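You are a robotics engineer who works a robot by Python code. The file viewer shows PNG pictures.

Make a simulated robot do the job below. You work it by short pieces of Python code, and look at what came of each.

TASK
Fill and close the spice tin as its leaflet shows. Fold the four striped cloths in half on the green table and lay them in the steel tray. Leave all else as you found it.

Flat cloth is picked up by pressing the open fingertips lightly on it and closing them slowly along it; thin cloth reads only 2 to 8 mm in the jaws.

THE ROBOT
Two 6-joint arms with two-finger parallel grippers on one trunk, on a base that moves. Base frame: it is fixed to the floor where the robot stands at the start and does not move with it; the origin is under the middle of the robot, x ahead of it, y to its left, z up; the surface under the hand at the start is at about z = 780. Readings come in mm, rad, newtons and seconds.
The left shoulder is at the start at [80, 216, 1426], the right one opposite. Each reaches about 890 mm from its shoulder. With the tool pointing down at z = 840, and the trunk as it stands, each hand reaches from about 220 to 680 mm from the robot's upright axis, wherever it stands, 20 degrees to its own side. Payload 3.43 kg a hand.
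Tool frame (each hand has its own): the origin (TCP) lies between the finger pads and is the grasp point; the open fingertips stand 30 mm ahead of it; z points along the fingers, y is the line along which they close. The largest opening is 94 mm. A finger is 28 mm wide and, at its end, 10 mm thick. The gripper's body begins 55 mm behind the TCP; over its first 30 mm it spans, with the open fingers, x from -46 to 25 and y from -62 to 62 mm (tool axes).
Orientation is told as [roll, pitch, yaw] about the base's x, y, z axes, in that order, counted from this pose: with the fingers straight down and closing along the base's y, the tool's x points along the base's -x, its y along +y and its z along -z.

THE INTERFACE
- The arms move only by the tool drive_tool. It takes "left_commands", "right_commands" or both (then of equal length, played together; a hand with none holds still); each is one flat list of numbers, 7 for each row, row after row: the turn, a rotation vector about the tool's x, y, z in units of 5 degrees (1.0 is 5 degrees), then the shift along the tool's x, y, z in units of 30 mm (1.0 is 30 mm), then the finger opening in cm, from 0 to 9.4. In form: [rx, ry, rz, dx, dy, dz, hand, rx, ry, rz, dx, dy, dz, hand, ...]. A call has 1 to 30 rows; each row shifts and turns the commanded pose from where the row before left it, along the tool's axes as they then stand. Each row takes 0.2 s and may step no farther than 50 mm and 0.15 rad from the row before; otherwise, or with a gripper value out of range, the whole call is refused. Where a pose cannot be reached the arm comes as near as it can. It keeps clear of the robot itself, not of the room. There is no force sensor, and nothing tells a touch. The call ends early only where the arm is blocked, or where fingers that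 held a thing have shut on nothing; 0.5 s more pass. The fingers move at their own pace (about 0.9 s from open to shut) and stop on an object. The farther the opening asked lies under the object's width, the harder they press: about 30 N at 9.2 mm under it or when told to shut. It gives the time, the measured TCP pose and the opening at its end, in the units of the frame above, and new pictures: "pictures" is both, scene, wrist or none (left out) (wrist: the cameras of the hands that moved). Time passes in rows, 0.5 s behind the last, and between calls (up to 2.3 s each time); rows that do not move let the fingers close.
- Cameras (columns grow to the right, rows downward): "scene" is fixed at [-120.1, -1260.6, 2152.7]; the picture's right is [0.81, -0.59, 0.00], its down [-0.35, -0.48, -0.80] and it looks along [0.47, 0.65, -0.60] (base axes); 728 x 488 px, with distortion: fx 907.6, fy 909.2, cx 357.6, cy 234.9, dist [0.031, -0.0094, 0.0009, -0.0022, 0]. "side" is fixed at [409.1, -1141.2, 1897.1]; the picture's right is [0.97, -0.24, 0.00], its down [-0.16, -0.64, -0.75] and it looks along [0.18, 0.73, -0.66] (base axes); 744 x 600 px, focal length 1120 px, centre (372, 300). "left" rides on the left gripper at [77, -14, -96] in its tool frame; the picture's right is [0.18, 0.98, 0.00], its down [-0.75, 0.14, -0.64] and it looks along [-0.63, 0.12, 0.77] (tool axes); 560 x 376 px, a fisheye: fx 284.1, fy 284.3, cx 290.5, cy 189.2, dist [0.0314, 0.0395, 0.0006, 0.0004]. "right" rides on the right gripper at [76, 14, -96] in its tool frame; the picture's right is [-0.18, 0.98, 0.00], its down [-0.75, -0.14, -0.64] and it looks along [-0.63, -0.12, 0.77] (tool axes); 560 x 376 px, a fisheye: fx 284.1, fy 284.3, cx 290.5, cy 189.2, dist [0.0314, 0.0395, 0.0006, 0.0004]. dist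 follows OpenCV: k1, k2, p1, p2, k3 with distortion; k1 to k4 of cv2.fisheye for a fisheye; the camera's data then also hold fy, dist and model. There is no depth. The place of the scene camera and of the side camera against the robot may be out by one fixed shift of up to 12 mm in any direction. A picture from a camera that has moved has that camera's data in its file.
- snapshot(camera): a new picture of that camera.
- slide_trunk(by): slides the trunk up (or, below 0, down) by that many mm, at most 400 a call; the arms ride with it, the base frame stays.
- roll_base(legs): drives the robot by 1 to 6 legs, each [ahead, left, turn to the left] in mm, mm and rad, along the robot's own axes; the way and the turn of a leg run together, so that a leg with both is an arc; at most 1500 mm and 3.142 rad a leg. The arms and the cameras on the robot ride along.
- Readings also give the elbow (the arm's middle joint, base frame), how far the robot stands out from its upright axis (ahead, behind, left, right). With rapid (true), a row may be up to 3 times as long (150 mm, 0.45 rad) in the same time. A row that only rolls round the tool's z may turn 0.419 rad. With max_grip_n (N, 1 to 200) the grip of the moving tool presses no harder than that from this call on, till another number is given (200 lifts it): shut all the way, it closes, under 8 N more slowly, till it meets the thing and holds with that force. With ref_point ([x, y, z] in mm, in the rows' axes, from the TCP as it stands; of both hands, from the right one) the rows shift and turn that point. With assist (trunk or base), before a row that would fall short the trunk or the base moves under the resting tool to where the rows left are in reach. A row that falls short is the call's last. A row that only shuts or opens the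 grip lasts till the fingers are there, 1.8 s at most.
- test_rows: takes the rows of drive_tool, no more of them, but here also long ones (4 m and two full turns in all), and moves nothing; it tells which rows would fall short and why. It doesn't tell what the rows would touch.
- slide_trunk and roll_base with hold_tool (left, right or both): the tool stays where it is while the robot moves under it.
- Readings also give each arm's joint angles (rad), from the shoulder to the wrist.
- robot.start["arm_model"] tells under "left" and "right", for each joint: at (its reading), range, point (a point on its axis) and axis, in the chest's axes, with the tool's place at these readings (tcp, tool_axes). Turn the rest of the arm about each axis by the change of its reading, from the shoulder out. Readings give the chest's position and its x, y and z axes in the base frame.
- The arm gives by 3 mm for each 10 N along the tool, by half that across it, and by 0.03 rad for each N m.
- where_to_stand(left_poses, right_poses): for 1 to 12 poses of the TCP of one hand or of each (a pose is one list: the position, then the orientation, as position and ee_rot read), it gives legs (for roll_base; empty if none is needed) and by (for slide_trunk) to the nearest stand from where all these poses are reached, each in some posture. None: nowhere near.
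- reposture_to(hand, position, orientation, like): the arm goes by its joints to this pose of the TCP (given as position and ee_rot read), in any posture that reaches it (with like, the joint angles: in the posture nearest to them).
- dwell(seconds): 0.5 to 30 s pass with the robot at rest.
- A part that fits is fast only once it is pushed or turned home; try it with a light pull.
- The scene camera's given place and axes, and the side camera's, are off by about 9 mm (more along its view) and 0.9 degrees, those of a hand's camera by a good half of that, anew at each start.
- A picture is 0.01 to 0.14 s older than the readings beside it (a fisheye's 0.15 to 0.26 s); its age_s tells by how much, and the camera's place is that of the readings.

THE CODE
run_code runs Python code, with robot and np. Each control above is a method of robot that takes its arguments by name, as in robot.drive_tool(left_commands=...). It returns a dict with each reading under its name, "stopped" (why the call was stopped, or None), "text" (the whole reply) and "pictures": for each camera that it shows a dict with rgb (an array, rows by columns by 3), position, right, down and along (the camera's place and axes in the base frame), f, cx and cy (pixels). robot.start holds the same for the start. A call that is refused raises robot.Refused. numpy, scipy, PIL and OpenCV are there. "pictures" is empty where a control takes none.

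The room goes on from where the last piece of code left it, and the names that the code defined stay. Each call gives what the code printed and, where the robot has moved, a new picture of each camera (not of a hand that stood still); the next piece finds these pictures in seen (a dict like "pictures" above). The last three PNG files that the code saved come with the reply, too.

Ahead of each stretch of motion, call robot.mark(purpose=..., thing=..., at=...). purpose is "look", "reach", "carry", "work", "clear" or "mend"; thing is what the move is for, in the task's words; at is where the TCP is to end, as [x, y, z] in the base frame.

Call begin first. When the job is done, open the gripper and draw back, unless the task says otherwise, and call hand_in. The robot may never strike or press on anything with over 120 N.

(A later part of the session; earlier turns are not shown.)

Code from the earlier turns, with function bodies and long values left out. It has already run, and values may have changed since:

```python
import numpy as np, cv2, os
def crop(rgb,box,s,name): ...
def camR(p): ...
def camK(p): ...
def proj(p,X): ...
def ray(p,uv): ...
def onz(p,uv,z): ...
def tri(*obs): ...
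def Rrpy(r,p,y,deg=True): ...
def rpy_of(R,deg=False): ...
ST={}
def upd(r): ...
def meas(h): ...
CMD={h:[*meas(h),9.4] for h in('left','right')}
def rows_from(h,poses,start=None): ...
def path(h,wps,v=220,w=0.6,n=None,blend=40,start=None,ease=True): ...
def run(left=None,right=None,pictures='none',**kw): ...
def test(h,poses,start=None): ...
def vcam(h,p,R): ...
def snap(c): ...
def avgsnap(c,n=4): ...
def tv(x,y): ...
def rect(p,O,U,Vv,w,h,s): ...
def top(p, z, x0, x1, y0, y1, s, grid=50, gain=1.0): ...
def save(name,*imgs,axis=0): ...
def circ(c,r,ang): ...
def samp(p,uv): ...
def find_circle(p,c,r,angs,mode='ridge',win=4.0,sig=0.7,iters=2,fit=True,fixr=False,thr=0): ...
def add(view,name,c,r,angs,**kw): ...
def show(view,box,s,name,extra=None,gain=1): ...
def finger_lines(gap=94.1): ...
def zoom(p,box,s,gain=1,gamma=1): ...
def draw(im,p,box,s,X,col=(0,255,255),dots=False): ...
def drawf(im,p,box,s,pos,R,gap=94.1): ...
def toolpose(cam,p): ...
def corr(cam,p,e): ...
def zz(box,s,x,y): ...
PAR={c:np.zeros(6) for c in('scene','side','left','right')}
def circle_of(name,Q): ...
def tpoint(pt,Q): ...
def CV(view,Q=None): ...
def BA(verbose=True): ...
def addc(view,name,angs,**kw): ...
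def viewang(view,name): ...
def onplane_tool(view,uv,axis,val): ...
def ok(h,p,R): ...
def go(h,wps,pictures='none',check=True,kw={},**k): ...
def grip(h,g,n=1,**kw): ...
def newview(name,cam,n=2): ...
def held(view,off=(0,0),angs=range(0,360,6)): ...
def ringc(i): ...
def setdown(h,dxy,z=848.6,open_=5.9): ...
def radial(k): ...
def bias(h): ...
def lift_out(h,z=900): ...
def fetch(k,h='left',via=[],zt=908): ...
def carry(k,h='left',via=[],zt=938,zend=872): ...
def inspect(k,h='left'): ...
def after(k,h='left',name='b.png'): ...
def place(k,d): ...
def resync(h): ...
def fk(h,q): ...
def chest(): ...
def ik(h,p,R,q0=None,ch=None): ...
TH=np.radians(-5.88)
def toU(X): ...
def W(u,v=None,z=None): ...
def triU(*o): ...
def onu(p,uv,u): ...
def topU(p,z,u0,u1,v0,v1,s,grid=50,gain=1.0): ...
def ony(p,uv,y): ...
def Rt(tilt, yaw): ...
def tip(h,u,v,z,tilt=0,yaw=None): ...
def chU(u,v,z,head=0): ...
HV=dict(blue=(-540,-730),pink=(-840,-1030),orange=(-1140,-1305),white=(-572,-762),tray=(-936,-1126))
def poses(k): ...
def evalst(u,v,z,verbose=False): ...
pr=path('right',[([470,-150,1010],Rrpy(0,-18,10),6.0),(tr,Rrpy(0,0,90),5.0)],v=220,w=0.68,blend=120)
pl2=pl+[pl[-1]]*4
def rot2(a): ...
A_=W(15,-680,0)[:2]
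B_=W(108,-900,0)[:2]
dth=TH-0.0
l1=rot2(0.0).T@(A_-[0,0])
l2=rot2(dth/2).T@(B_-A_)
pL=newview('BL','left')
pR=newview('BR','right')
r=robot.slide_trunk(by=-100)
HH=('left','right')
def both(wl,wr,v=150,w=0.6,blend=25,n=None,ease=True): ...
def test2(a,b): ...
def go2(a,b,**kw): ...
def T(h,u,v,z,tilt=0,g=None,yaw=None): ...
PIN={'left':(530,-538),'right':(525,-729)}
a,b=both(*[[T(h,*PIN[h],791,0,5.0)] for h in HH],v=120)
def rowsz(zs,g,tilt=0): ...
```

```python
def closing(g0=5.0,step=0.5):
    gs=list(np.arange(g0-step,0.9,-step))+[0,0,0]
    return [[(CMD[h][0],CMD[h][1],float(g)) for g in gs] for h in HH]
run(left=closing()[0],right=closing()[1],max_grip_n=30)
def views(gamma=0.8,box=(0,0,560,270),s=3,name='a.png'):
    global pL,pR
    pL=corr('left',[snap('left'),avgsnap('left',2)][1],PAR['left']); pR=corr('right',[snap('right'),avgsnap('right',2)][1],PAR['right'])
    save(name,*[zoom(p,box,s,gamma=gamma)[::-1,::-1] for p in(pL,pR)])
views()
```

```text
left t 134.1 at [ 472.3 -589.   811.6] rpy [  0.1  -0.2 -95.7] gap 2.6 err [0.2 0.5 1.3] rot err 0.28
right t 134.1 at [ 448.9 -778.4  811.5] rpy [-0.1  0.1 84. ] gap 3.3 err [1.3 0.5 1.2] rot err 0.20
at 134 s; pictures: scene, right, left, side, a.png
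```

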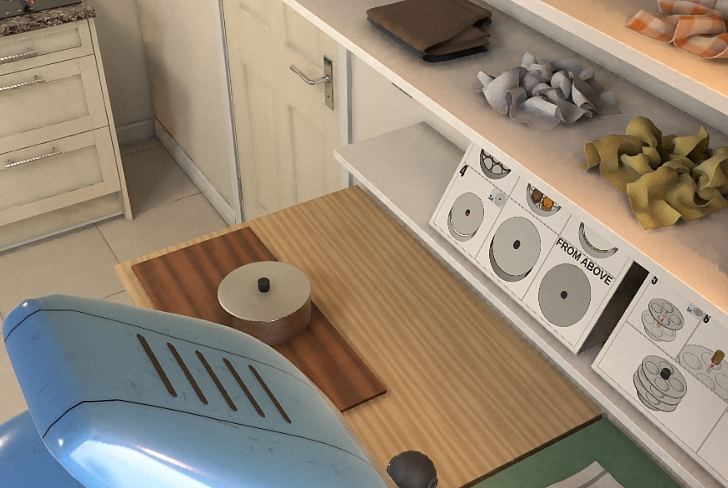

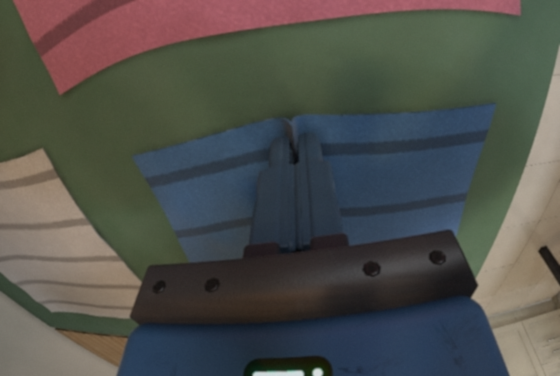

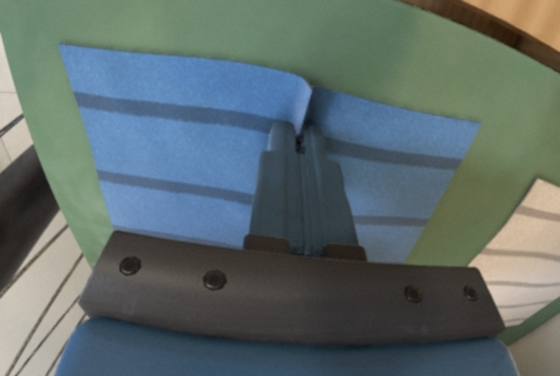

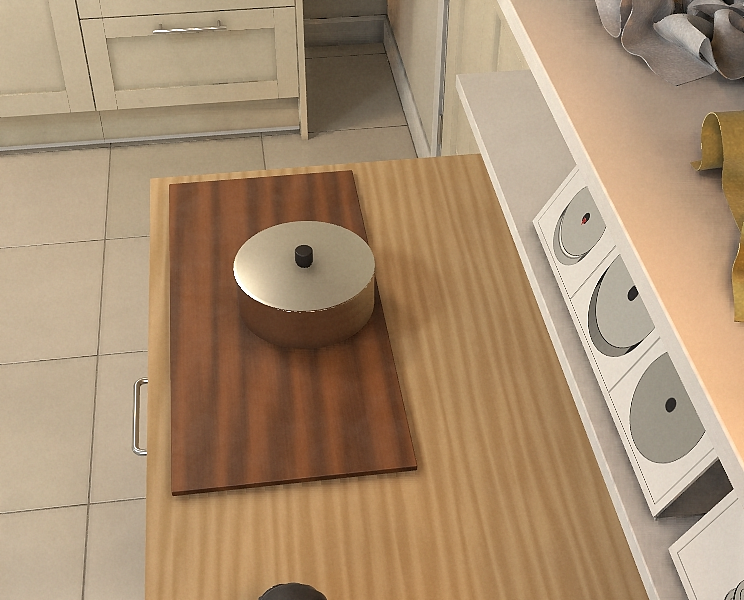

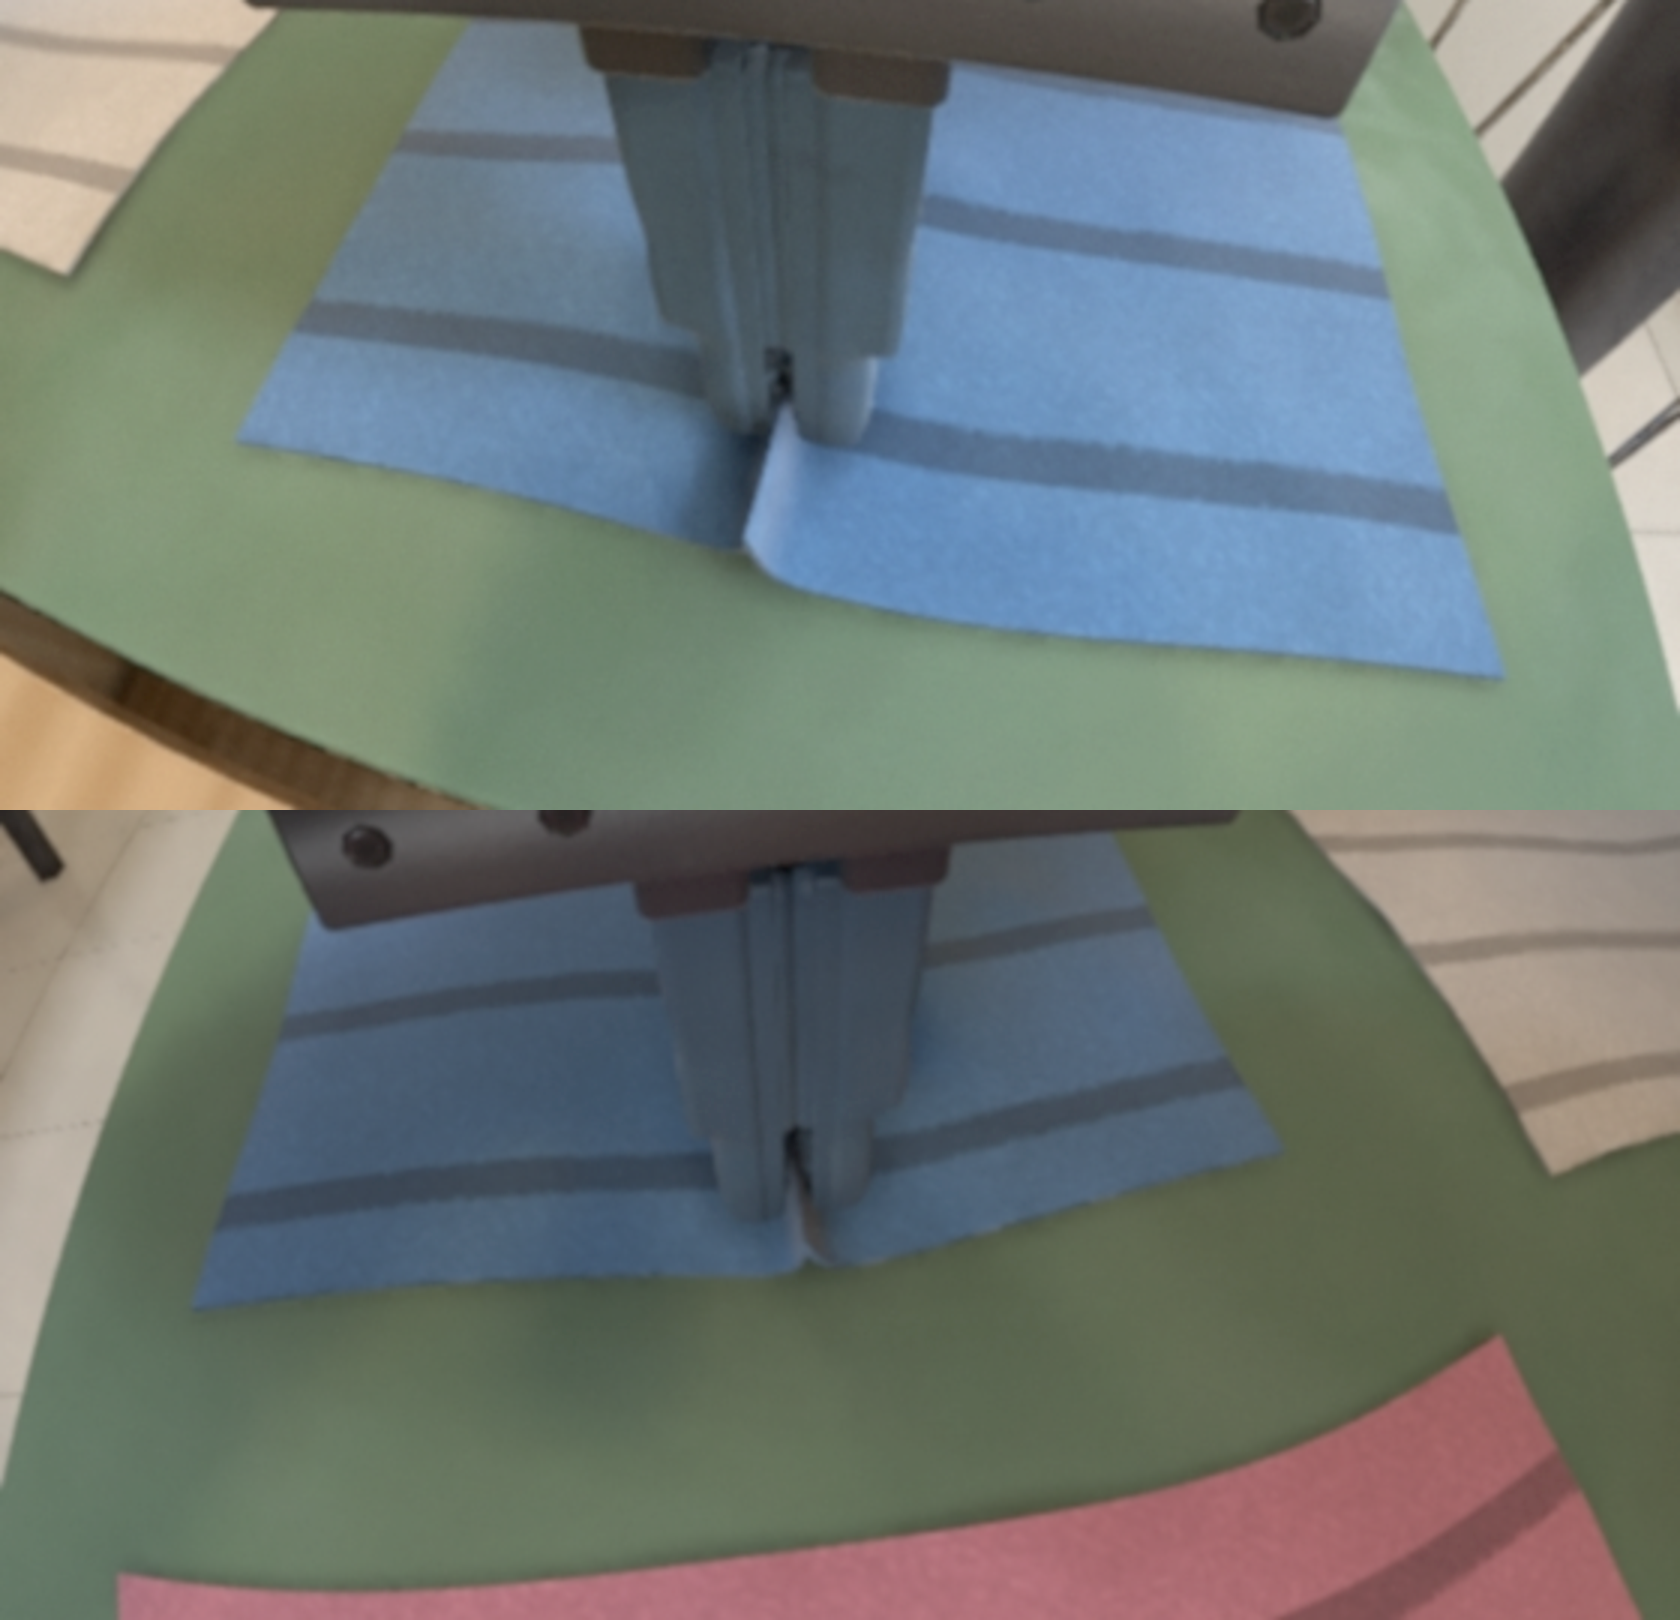

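```python
def px(x,y,s=3,box=(0,0,560,270)):
    H=(box[3]-box[1])*s; y=y%H; return (box[2]-x/s-.5,box[3]-y/s-.5)
print('left: far corner, near corner',toU(onz(pL,[px(237,440),px(1504,678)],782)))
print('right: near corner, far corner',toU(onz(pR,[px(191,1309),px(1283,1152)],782)))
save('a.png',topU(pL,782,380,680,-640,-480,3.5,grid=20),topU(pR,782,380,680,-790,-630,3.5,grid=20,gain=1.4),axis=1)
```

```text
left: far corner, near corner [[ 626.  -502.2  782. ]
 [ 408.9 -496.7  782. ]]
right: near corner, far corner [[ 409.6 -745.2  782. ]
 [ 625.4 -749.8  782. ]]
at 134 s; pictures: a.png
```

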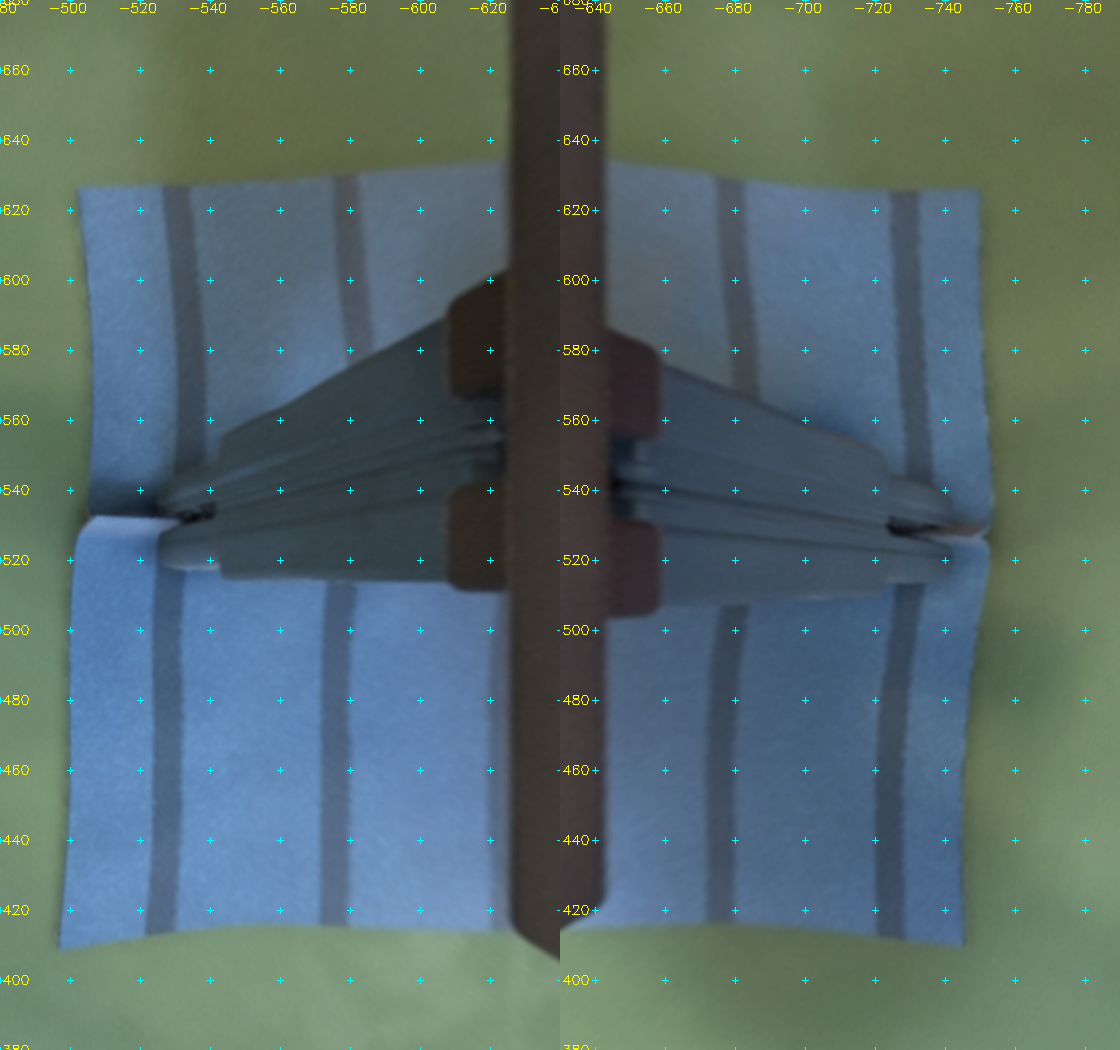

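```python
def rel(wps,g=None,base=None):
    base=base or PIN; um=np.mean([base[h][0] for h in HH])
    return [[T(h,u+base[h][0]-um,base[h][1]+dv,z,tl,g) for u,dv,z,tl in wps] for h in HH]
a,b=both(*rel([(535,0,835,0),(600,0,890,10),(645,0,906,15)],0),v=110,blend=40)
go2(a,b); views()
```

```text
left t 136.6 at [ 581.3 -600.7  934.4] rpy [ 14.9   0.  -95.8] gap 2.3 err [ 0.   0.  -0.6] rot err 0.13
right t 136.6 at [ 556.9 -790.1  933.6] rpy [-14.7   0.   84. ] gap 2.6 err [ 0.2  0.1 -1.4] rot err 0.30
tips [array([ 647.5, -538. ,  905.4]), array([ 642.5, -728.9,  904.6])]
at 137 s; pictures: scene, right, left, side, a.png
```

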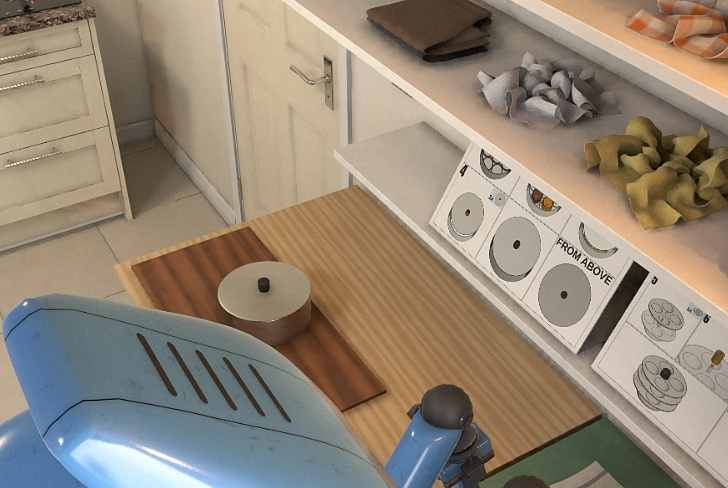

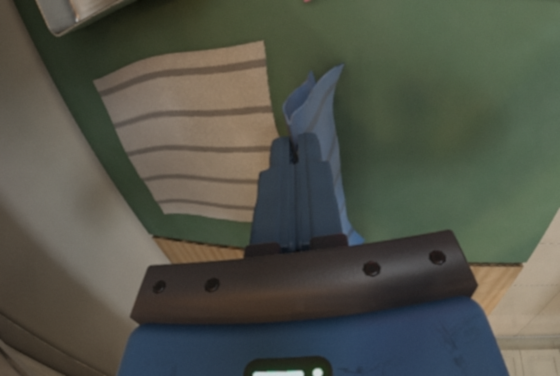

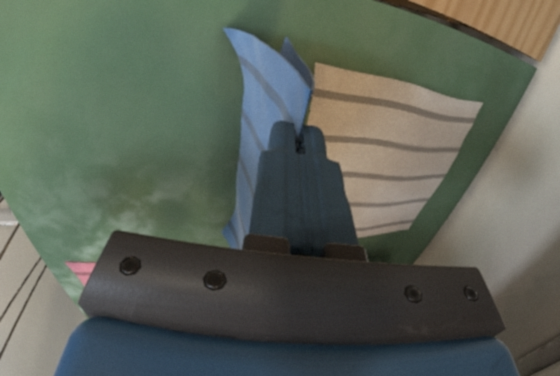

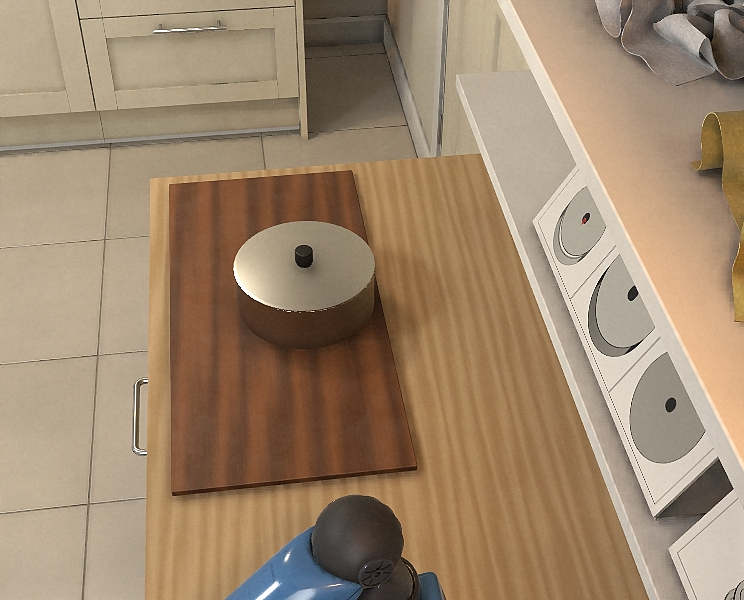

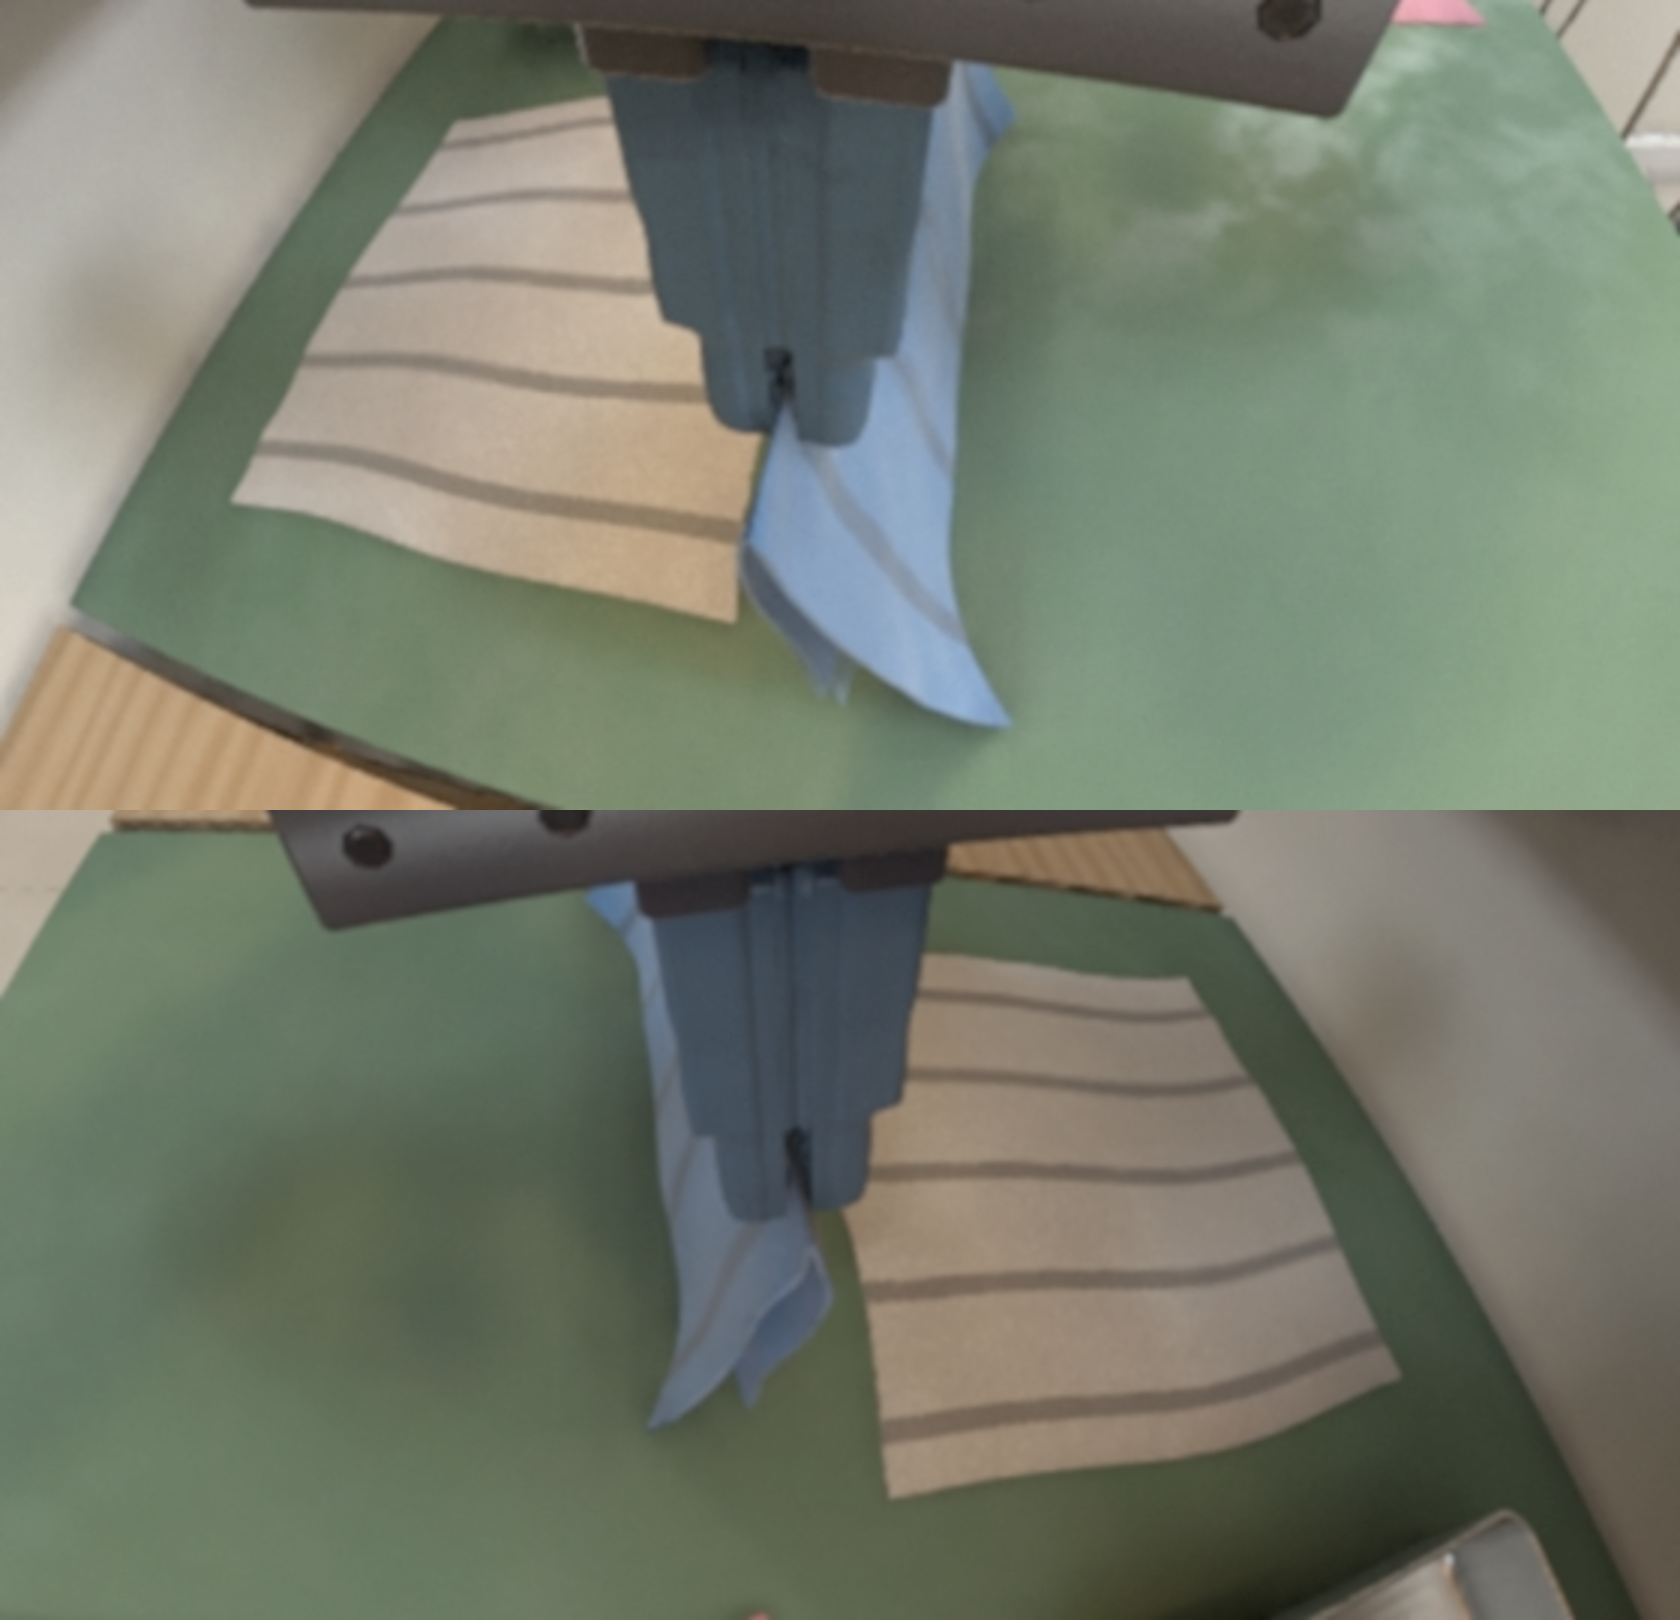

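```python
for z in(782,790,800): print(z,toU(onz(pL,[px(1010,725),px(830,700),px(1015,122)],z)).round(0).tolist(),toU(onz(pR,[px(650,1428),px(750,1408),px(586,893)],z)).round(0).tolist())
print(triU((pL,px(1010,725)),(pR,px(586,893))),triU((pL,px(1015,122)),(pR,px(650,1428))))
print('white',toU(onz(pL,[px(231,500),px(736,622),px(453,122)],782)).round(0).tolist(),toU(onz(pR,[px(890,1497),px(1402,1377),px(1188,977)],782)).round(0).tolist())
```

```text
782 [[617.0, -504.0, 782.0], [667.0, -506.0, 782.0], [626.0, -737.0, 782.0]] [[629.0, -743.0, 782.0], [660.0, -739.0, 782.0], [619.0, -500.0, 782.0]]
790 [[617.0, -503.0, 790.0], [665.0, -505.0, 790.0], [626.0, -728.0, 790.0]] [[628.0, -745.0, 790.0], [657.0, -742.0, 790.0], [618.0, -511.0, 790.0]]
800 [[616.0, -501.0, 800.0], [662.0, -503.0, 800.0], [624.0, -717.0, 800.0]] [[626.0, -748.0, 800.0], [655.0, -745.0, 800.0], [617.0, -523.0, 800.0]]
(array([ 617.7, -503.9,  784.7]), [array([0.9, 0.1]), array([0.5, 0. ])]) (array([ 628. , -741.7,  778.2]), [array([0.9, 0. ]), array([ 1.3, -0.1])])
white [[951.0, -533.0, 782.0], [700.0, -526.0, 782.0], [946.0, -778.0, 782.0]] [[697.0, -773.0, 782.0], [949.0, -779.0, 782.0], [957.0, -529.0, 782.0]]
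at 137 s; pictures: none, as the robot has not moved
```

```python
a,b=both(*rel([(660,0,928,18),(648,0,908,20),(585,0,842,26),(530,0,791,30)],0),v=100,blend=14)
if go2(a,b):
    robot.mark(purpose='clear',thing='blue striped cloth',at=W(510,-634,850).tolist())
    aa=rel([(529.5,0,792,30),(529,0,793.5,30),(528,0,795,30)],2.2); bb=rel([(523,0,800,28),(517,0,809,24),(513,0,820,18),(512,0,830,12),(512,0,835,8)],2.6)
    go2(aa[0]+bb[0],aa[1]+bb[1]); views()
    save('b.png',topU(pL,784,470,700,-700,-480,3.5,grid=20),topU(pR,784,470,700,-790,-570,3.5,grid=20,gain=1.4),axis=1)
```

```text
NOT MOVED right hand would fall short: row 11, 12, 13 (row 11: the arm would meet the robot's body; short by 13.0 mm and 0.017 rad; no clear posture reaches the last pose from here; it does with the base 0.0 mm ahead and 100.0 to the left; it does with the tool turned by [0.035, 0.262, 0.0] rad about the base axes; with assist the robot looks for a place from which the rows are in reach)
at 138 s; pictures: scene, side
```

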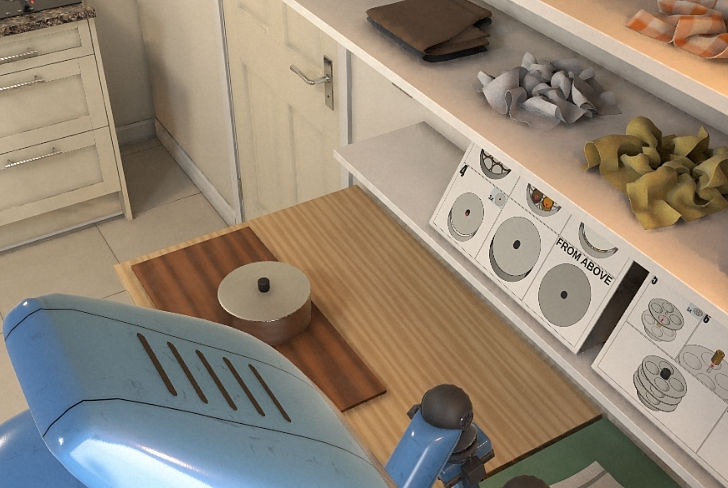

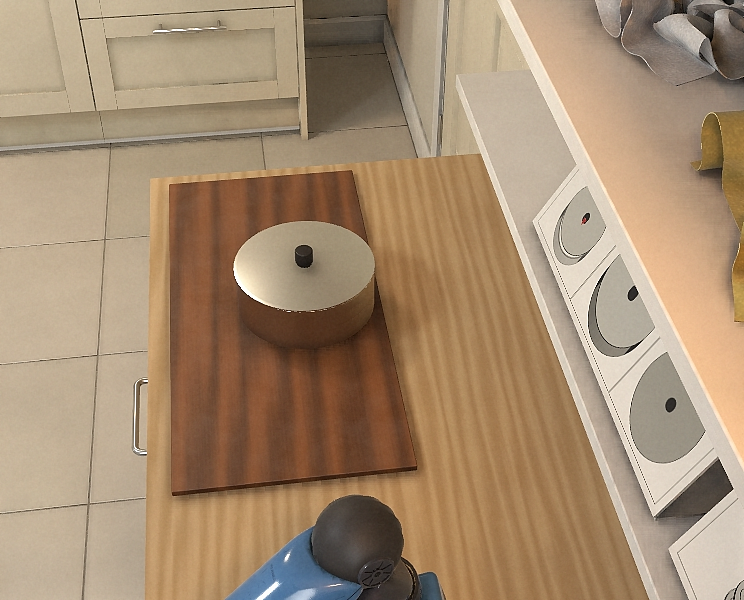

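```python
a,b=both(*rel([(683,0,928,18),(671,0,908,20),(608,0,842,21),(553,0,790,22)],0),v=100,blend=14)
aa=rel([(552.5,0,791,22),(552,0,792.5,22),(551,0,794,22)],2.2); bb=rel([(546,0,799,20),(541,0,808,16),(538,0,819,11),(537,0,829,5),(537,0,835,0)],2.6)
t=test2(a+aa[0]+bb[0],b+aa[1]+bb[1]); print(t)
if t.startswith('every'):
    go2(a,b)
    robot.mark(purpose='clear',thing='blue striped cloth',at=W(537,-634,865).tolist())
    go2(aa[0]+bb[0],aa[1]+bb[1]); views()
    save('b.png',topU(pL,784,490,720,-700,-480,3.5,grid=20),topU(pR,784,490,720,-790,-570,3.5,grid=20,gain=1.4),axis=1)
```

```text
every row is in reach
left t 141.1 at [ 486.4 -591.   817.6] rpy [ 21.5   0.  -95.9] gap 2.3 err [ 0.1 -0.1 -0.2] rot err 0.52
right t 141.1 at [ 461.9 -779.7  817.1] rpy [-21.8  -0.1  84.1] gap 2.6 err [ 0.2  0.7 -0.7] rot err 0.26
tips [array([ 555.4, -538.1,  789.7]), array([ 550.5, -728.2,  789.2])]
left t 143.2 at [ 481.6 -590.6  864.6] rpy [ -0.1   0.1 -95.7] gap 25.7 err [ 0.1 -0.2 -0.4] rot err 0.25
right t 143.2 at [ 456.9 -779.7  864.5] rpy [ 0.2 -0.  84.1] gap 25.7 err [-0.1  0.2 -0.5] rot err 0.17
tips [array([ 539.5, -538.1,  834.6]), array([ 534.3, -728.8,  834.5])]
at 143 s; pictures: scene, right, left, side, a.png, b.png
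```

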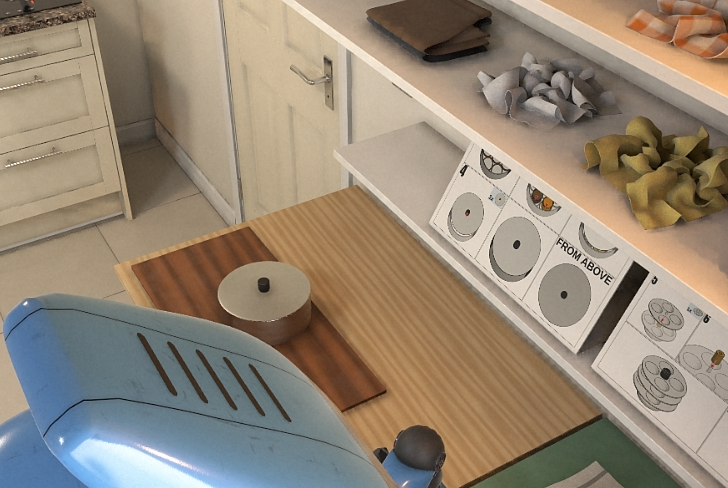

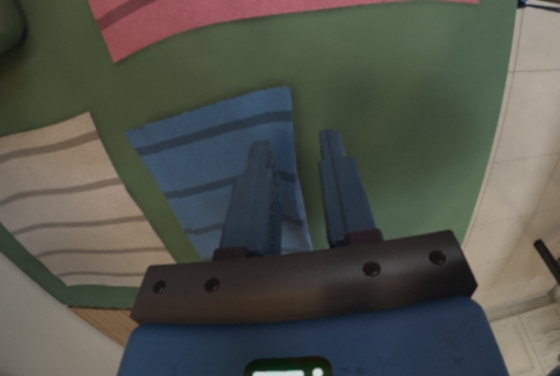

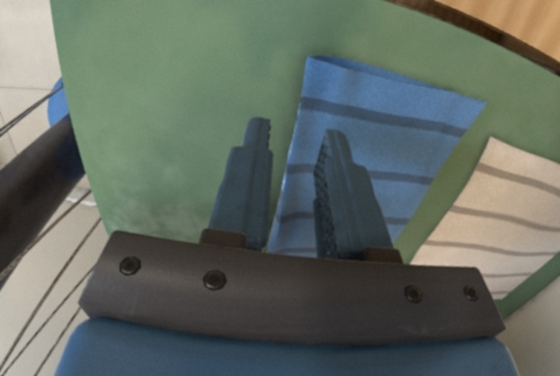

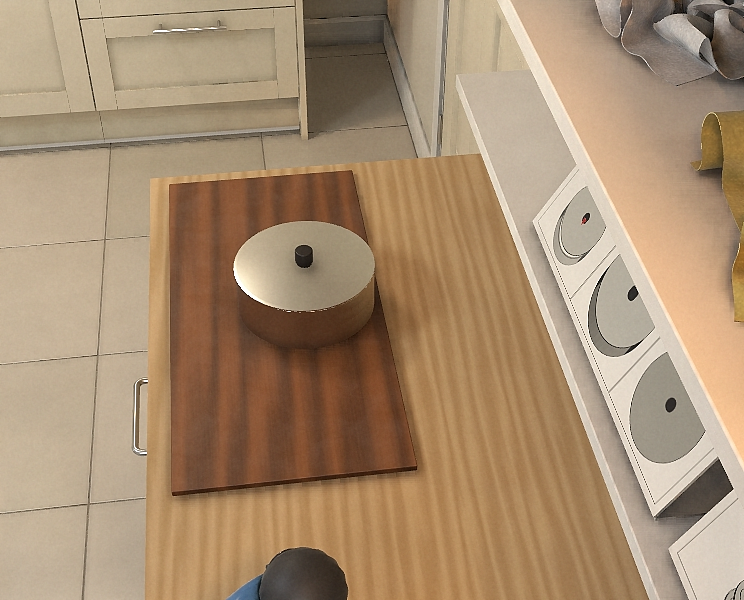

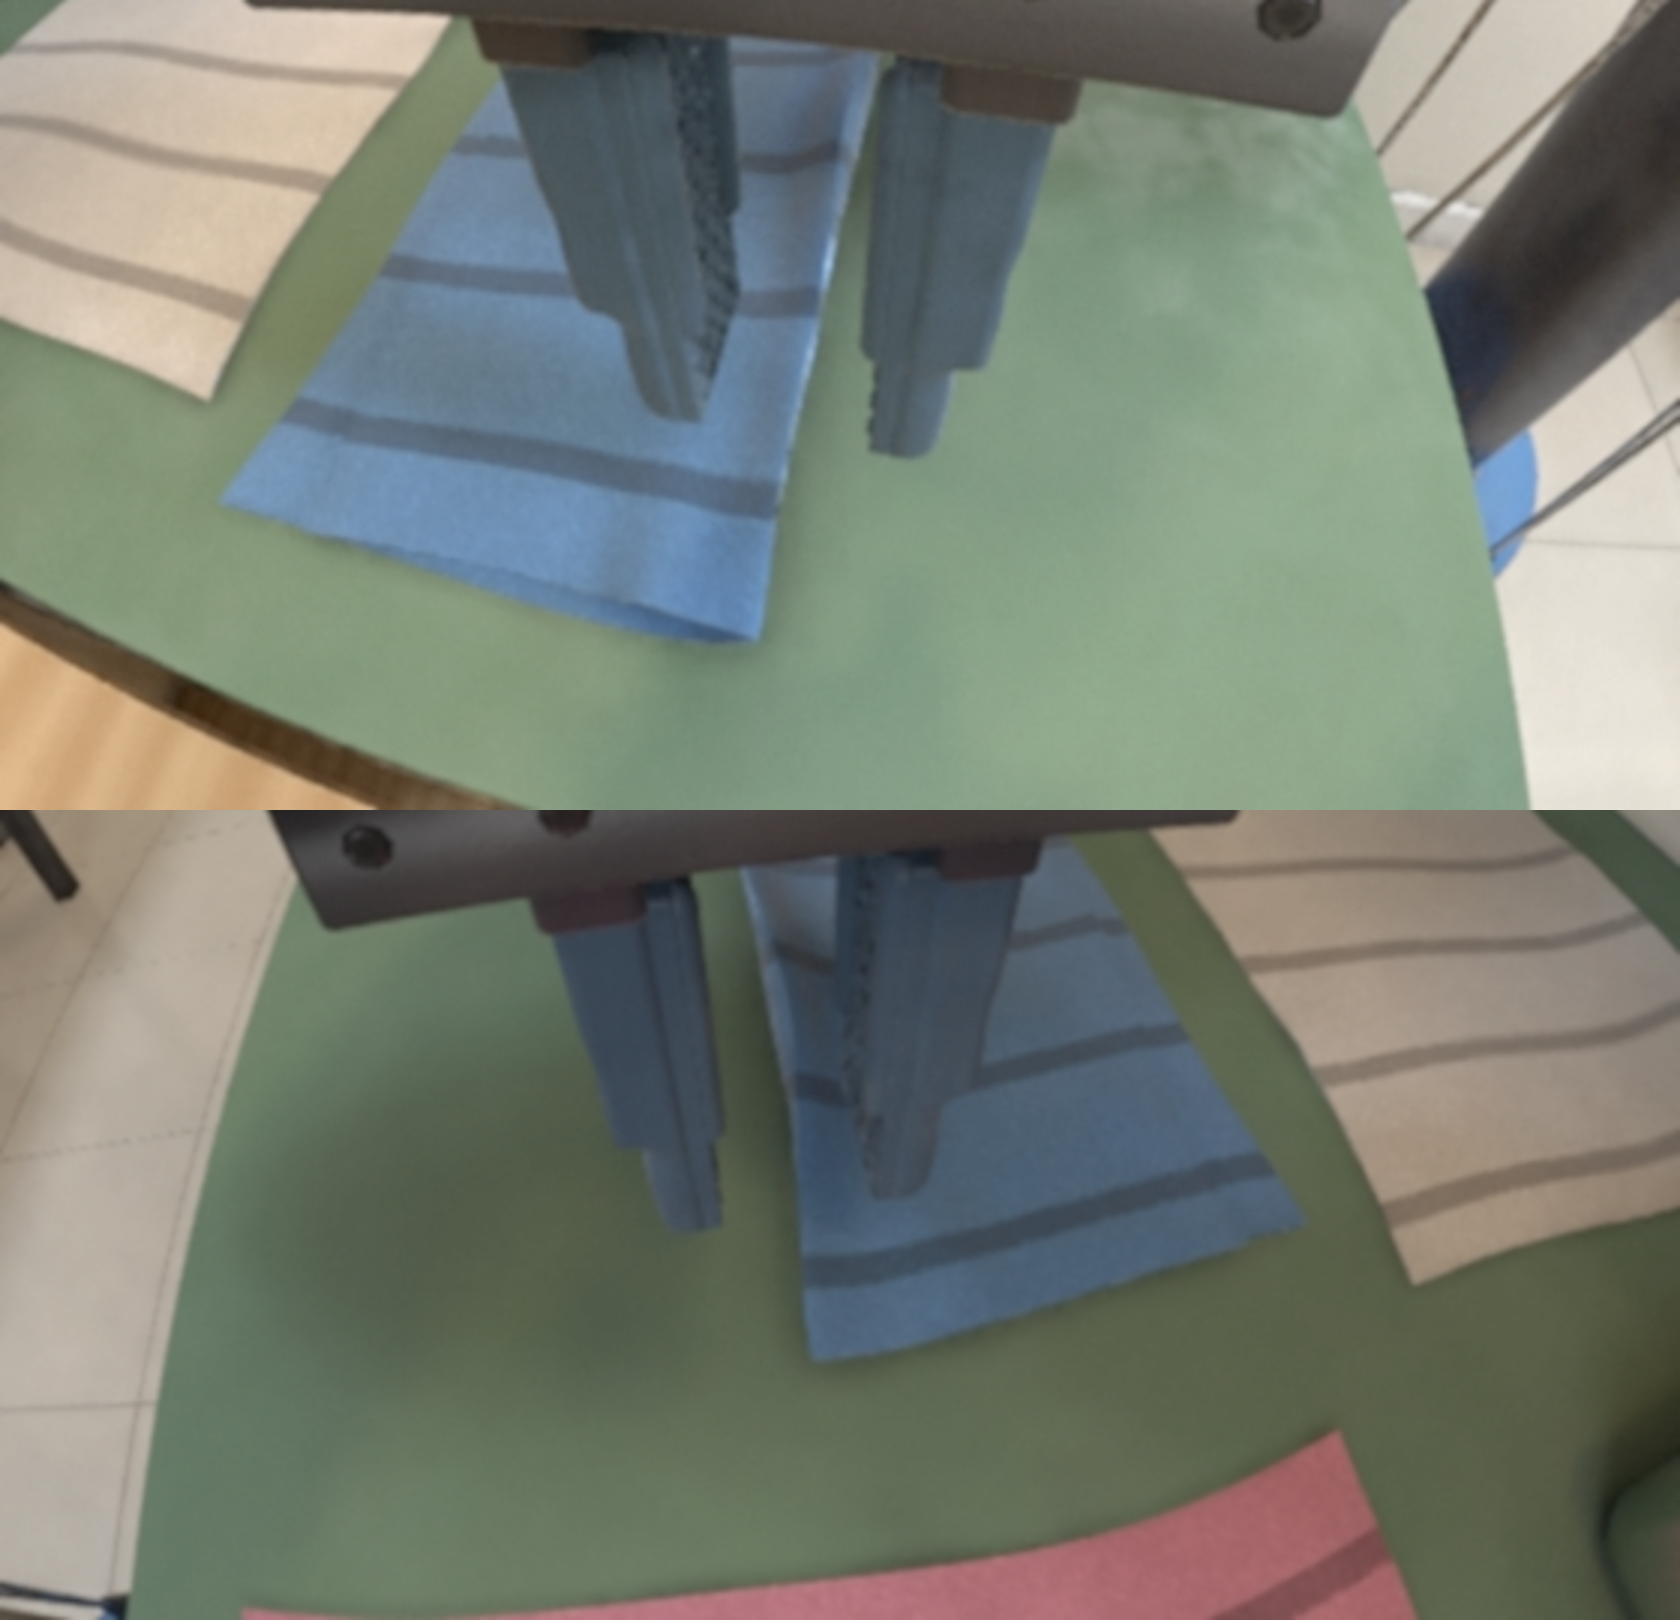

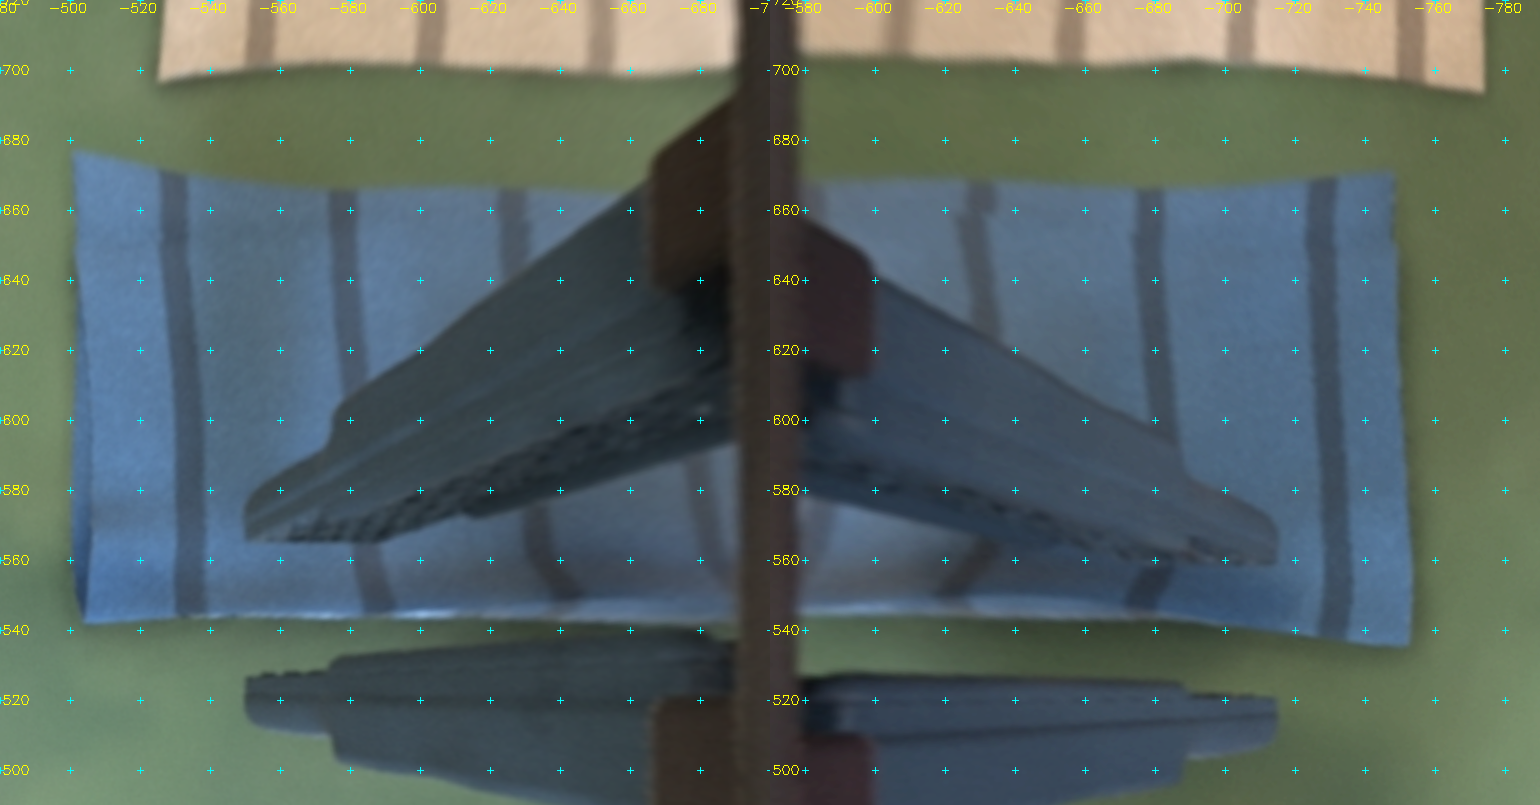

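```python
pL=corr('left',avgsnap('left',6),PAR['left']); pR=corr('right',avgsnap('right',6),PAR['right'])
def enh(im,k=3.0,sig=25):
    f=im.astype(float); g=cv2.GaussianBlur(f,(0,0),sig); return np.clip(g+(f-g)*k,0,255).astype(np.uint8)
save('a.png',enh(topU(pL,784,610,700,-680,-490,8,grid=0)),enh(topU(pR,784,610,700,-770,-580,8,grid=0,gain=1.4)))
```

```text
at 143 s; pictures: a.png
```

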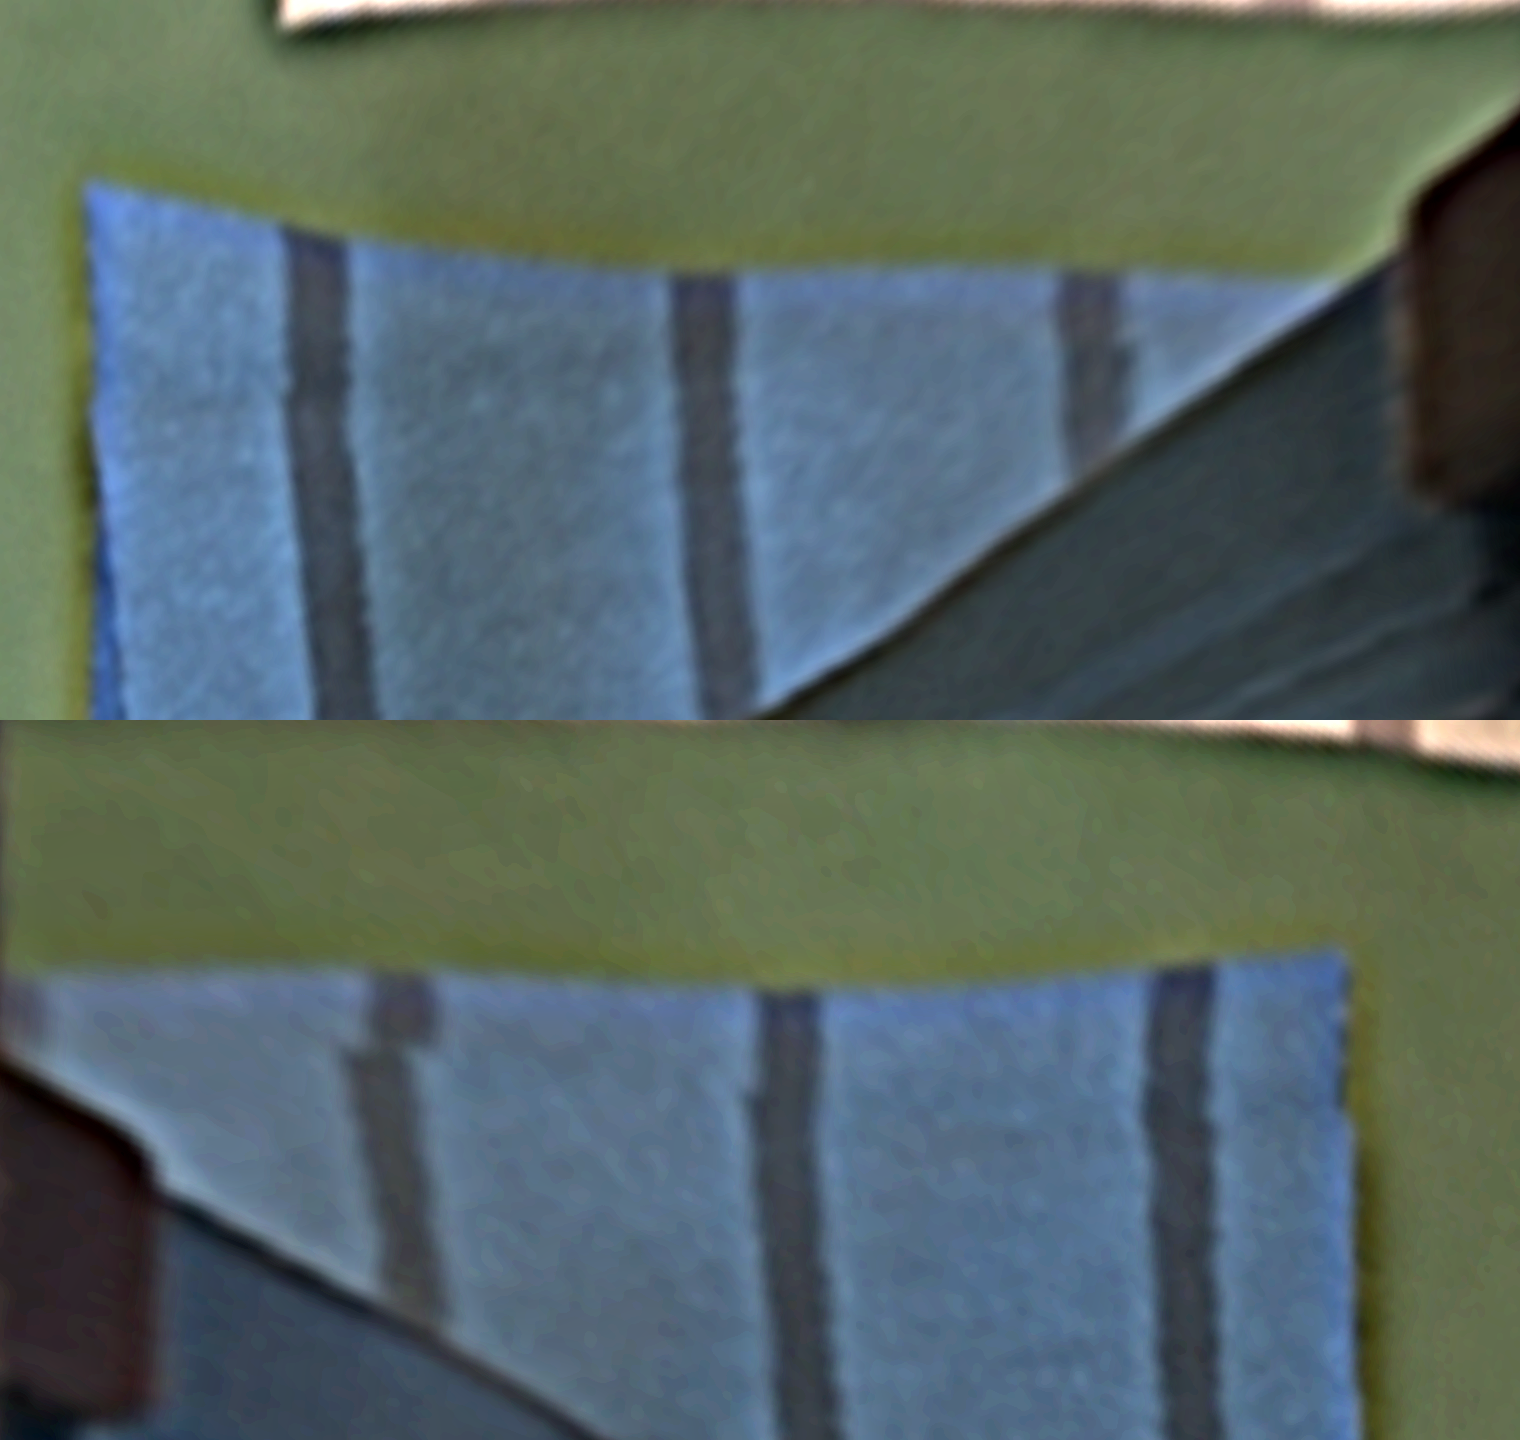

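```python
FOLD={'left':(544,-538),'right':(537,-729)}
def regrip_down(F,back=6,inn=36,z=781.2,via=True):
    g=(back+inn)/10; out=[]
    for h in HH:
        u=F[h][0]+(inn-back)/2
        pp=path(h,[T(h,u,F[h][1],800,0,g)],n=4)+[T(h,u,F[h][1],zz_,0,g) for zz_ in(791,785,z)]
        out.append(pp)
    return out
def regrip_close(F,back=6,inn=36,z=781.2,step=5):
    out=[]
    for h in HH:
        gs=list(np.arange(back+inn-step,11,-step))+[7]
        pp=[T(h,F[h][0]+inn-g/2,F[h][1],z,0,(g/10 if g>11 else 0)) for g in gs]
        pp+=[T(h,F[h][0]+inn-2.5,F[h][1],z,0,0)]*2
        out.append(pp)
    return out
robot.mark(purpose='reach',thing='folded blue striped cloth',at=W(556,-634,811).tolist())
go2(*regrip_down(FOLD)); views(name='b.png',s=2)
go2(*regrip_close(FOLD)); views()
save('c.png',topU(pL,784,490,720,-640,-480,3.5,grid=20),topU(pR,784,490,720,-790,-630,3.5,grid=20,gain=1.4),axis=1)
```

```text
left t 145.1 at [ 501.1 -592.3  812.3] rpy [ -0.2   0.1 -95.7] gap 42.2 err [0.2 0.1 1.1] rot err 0.28
right t 145.1 at [ 475.  -781.5  812.3] rpy [-0.2 -0.2 84.1] gap 42.9 err [0.6 0.2 1.1] rot err 0.29
tips [array([ 559.1, -537.8,  782.3]), array([ 552.7, -728.6,  782.3])]
left t 147.0 at [ 517.1 -594.6  812.3] rpy [ -0.2   0.1 -96. ] gap 4.0 err [-2.2 -0.3  1.1] rot err 0.30
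right t 147.0 at [ 490.7 -782.3  812.7] rpy [ 0.2  0.  84.2] gap 5.3 err [-2.1  1.3  1.5] rot err 0.20
tips [array([ 575.2, -538.4,  782.3]), array([ 568.2, -727.9,  782.7])]
at 147 s; pictures: scene, right, left, side, b.png, a.png, c.png
```

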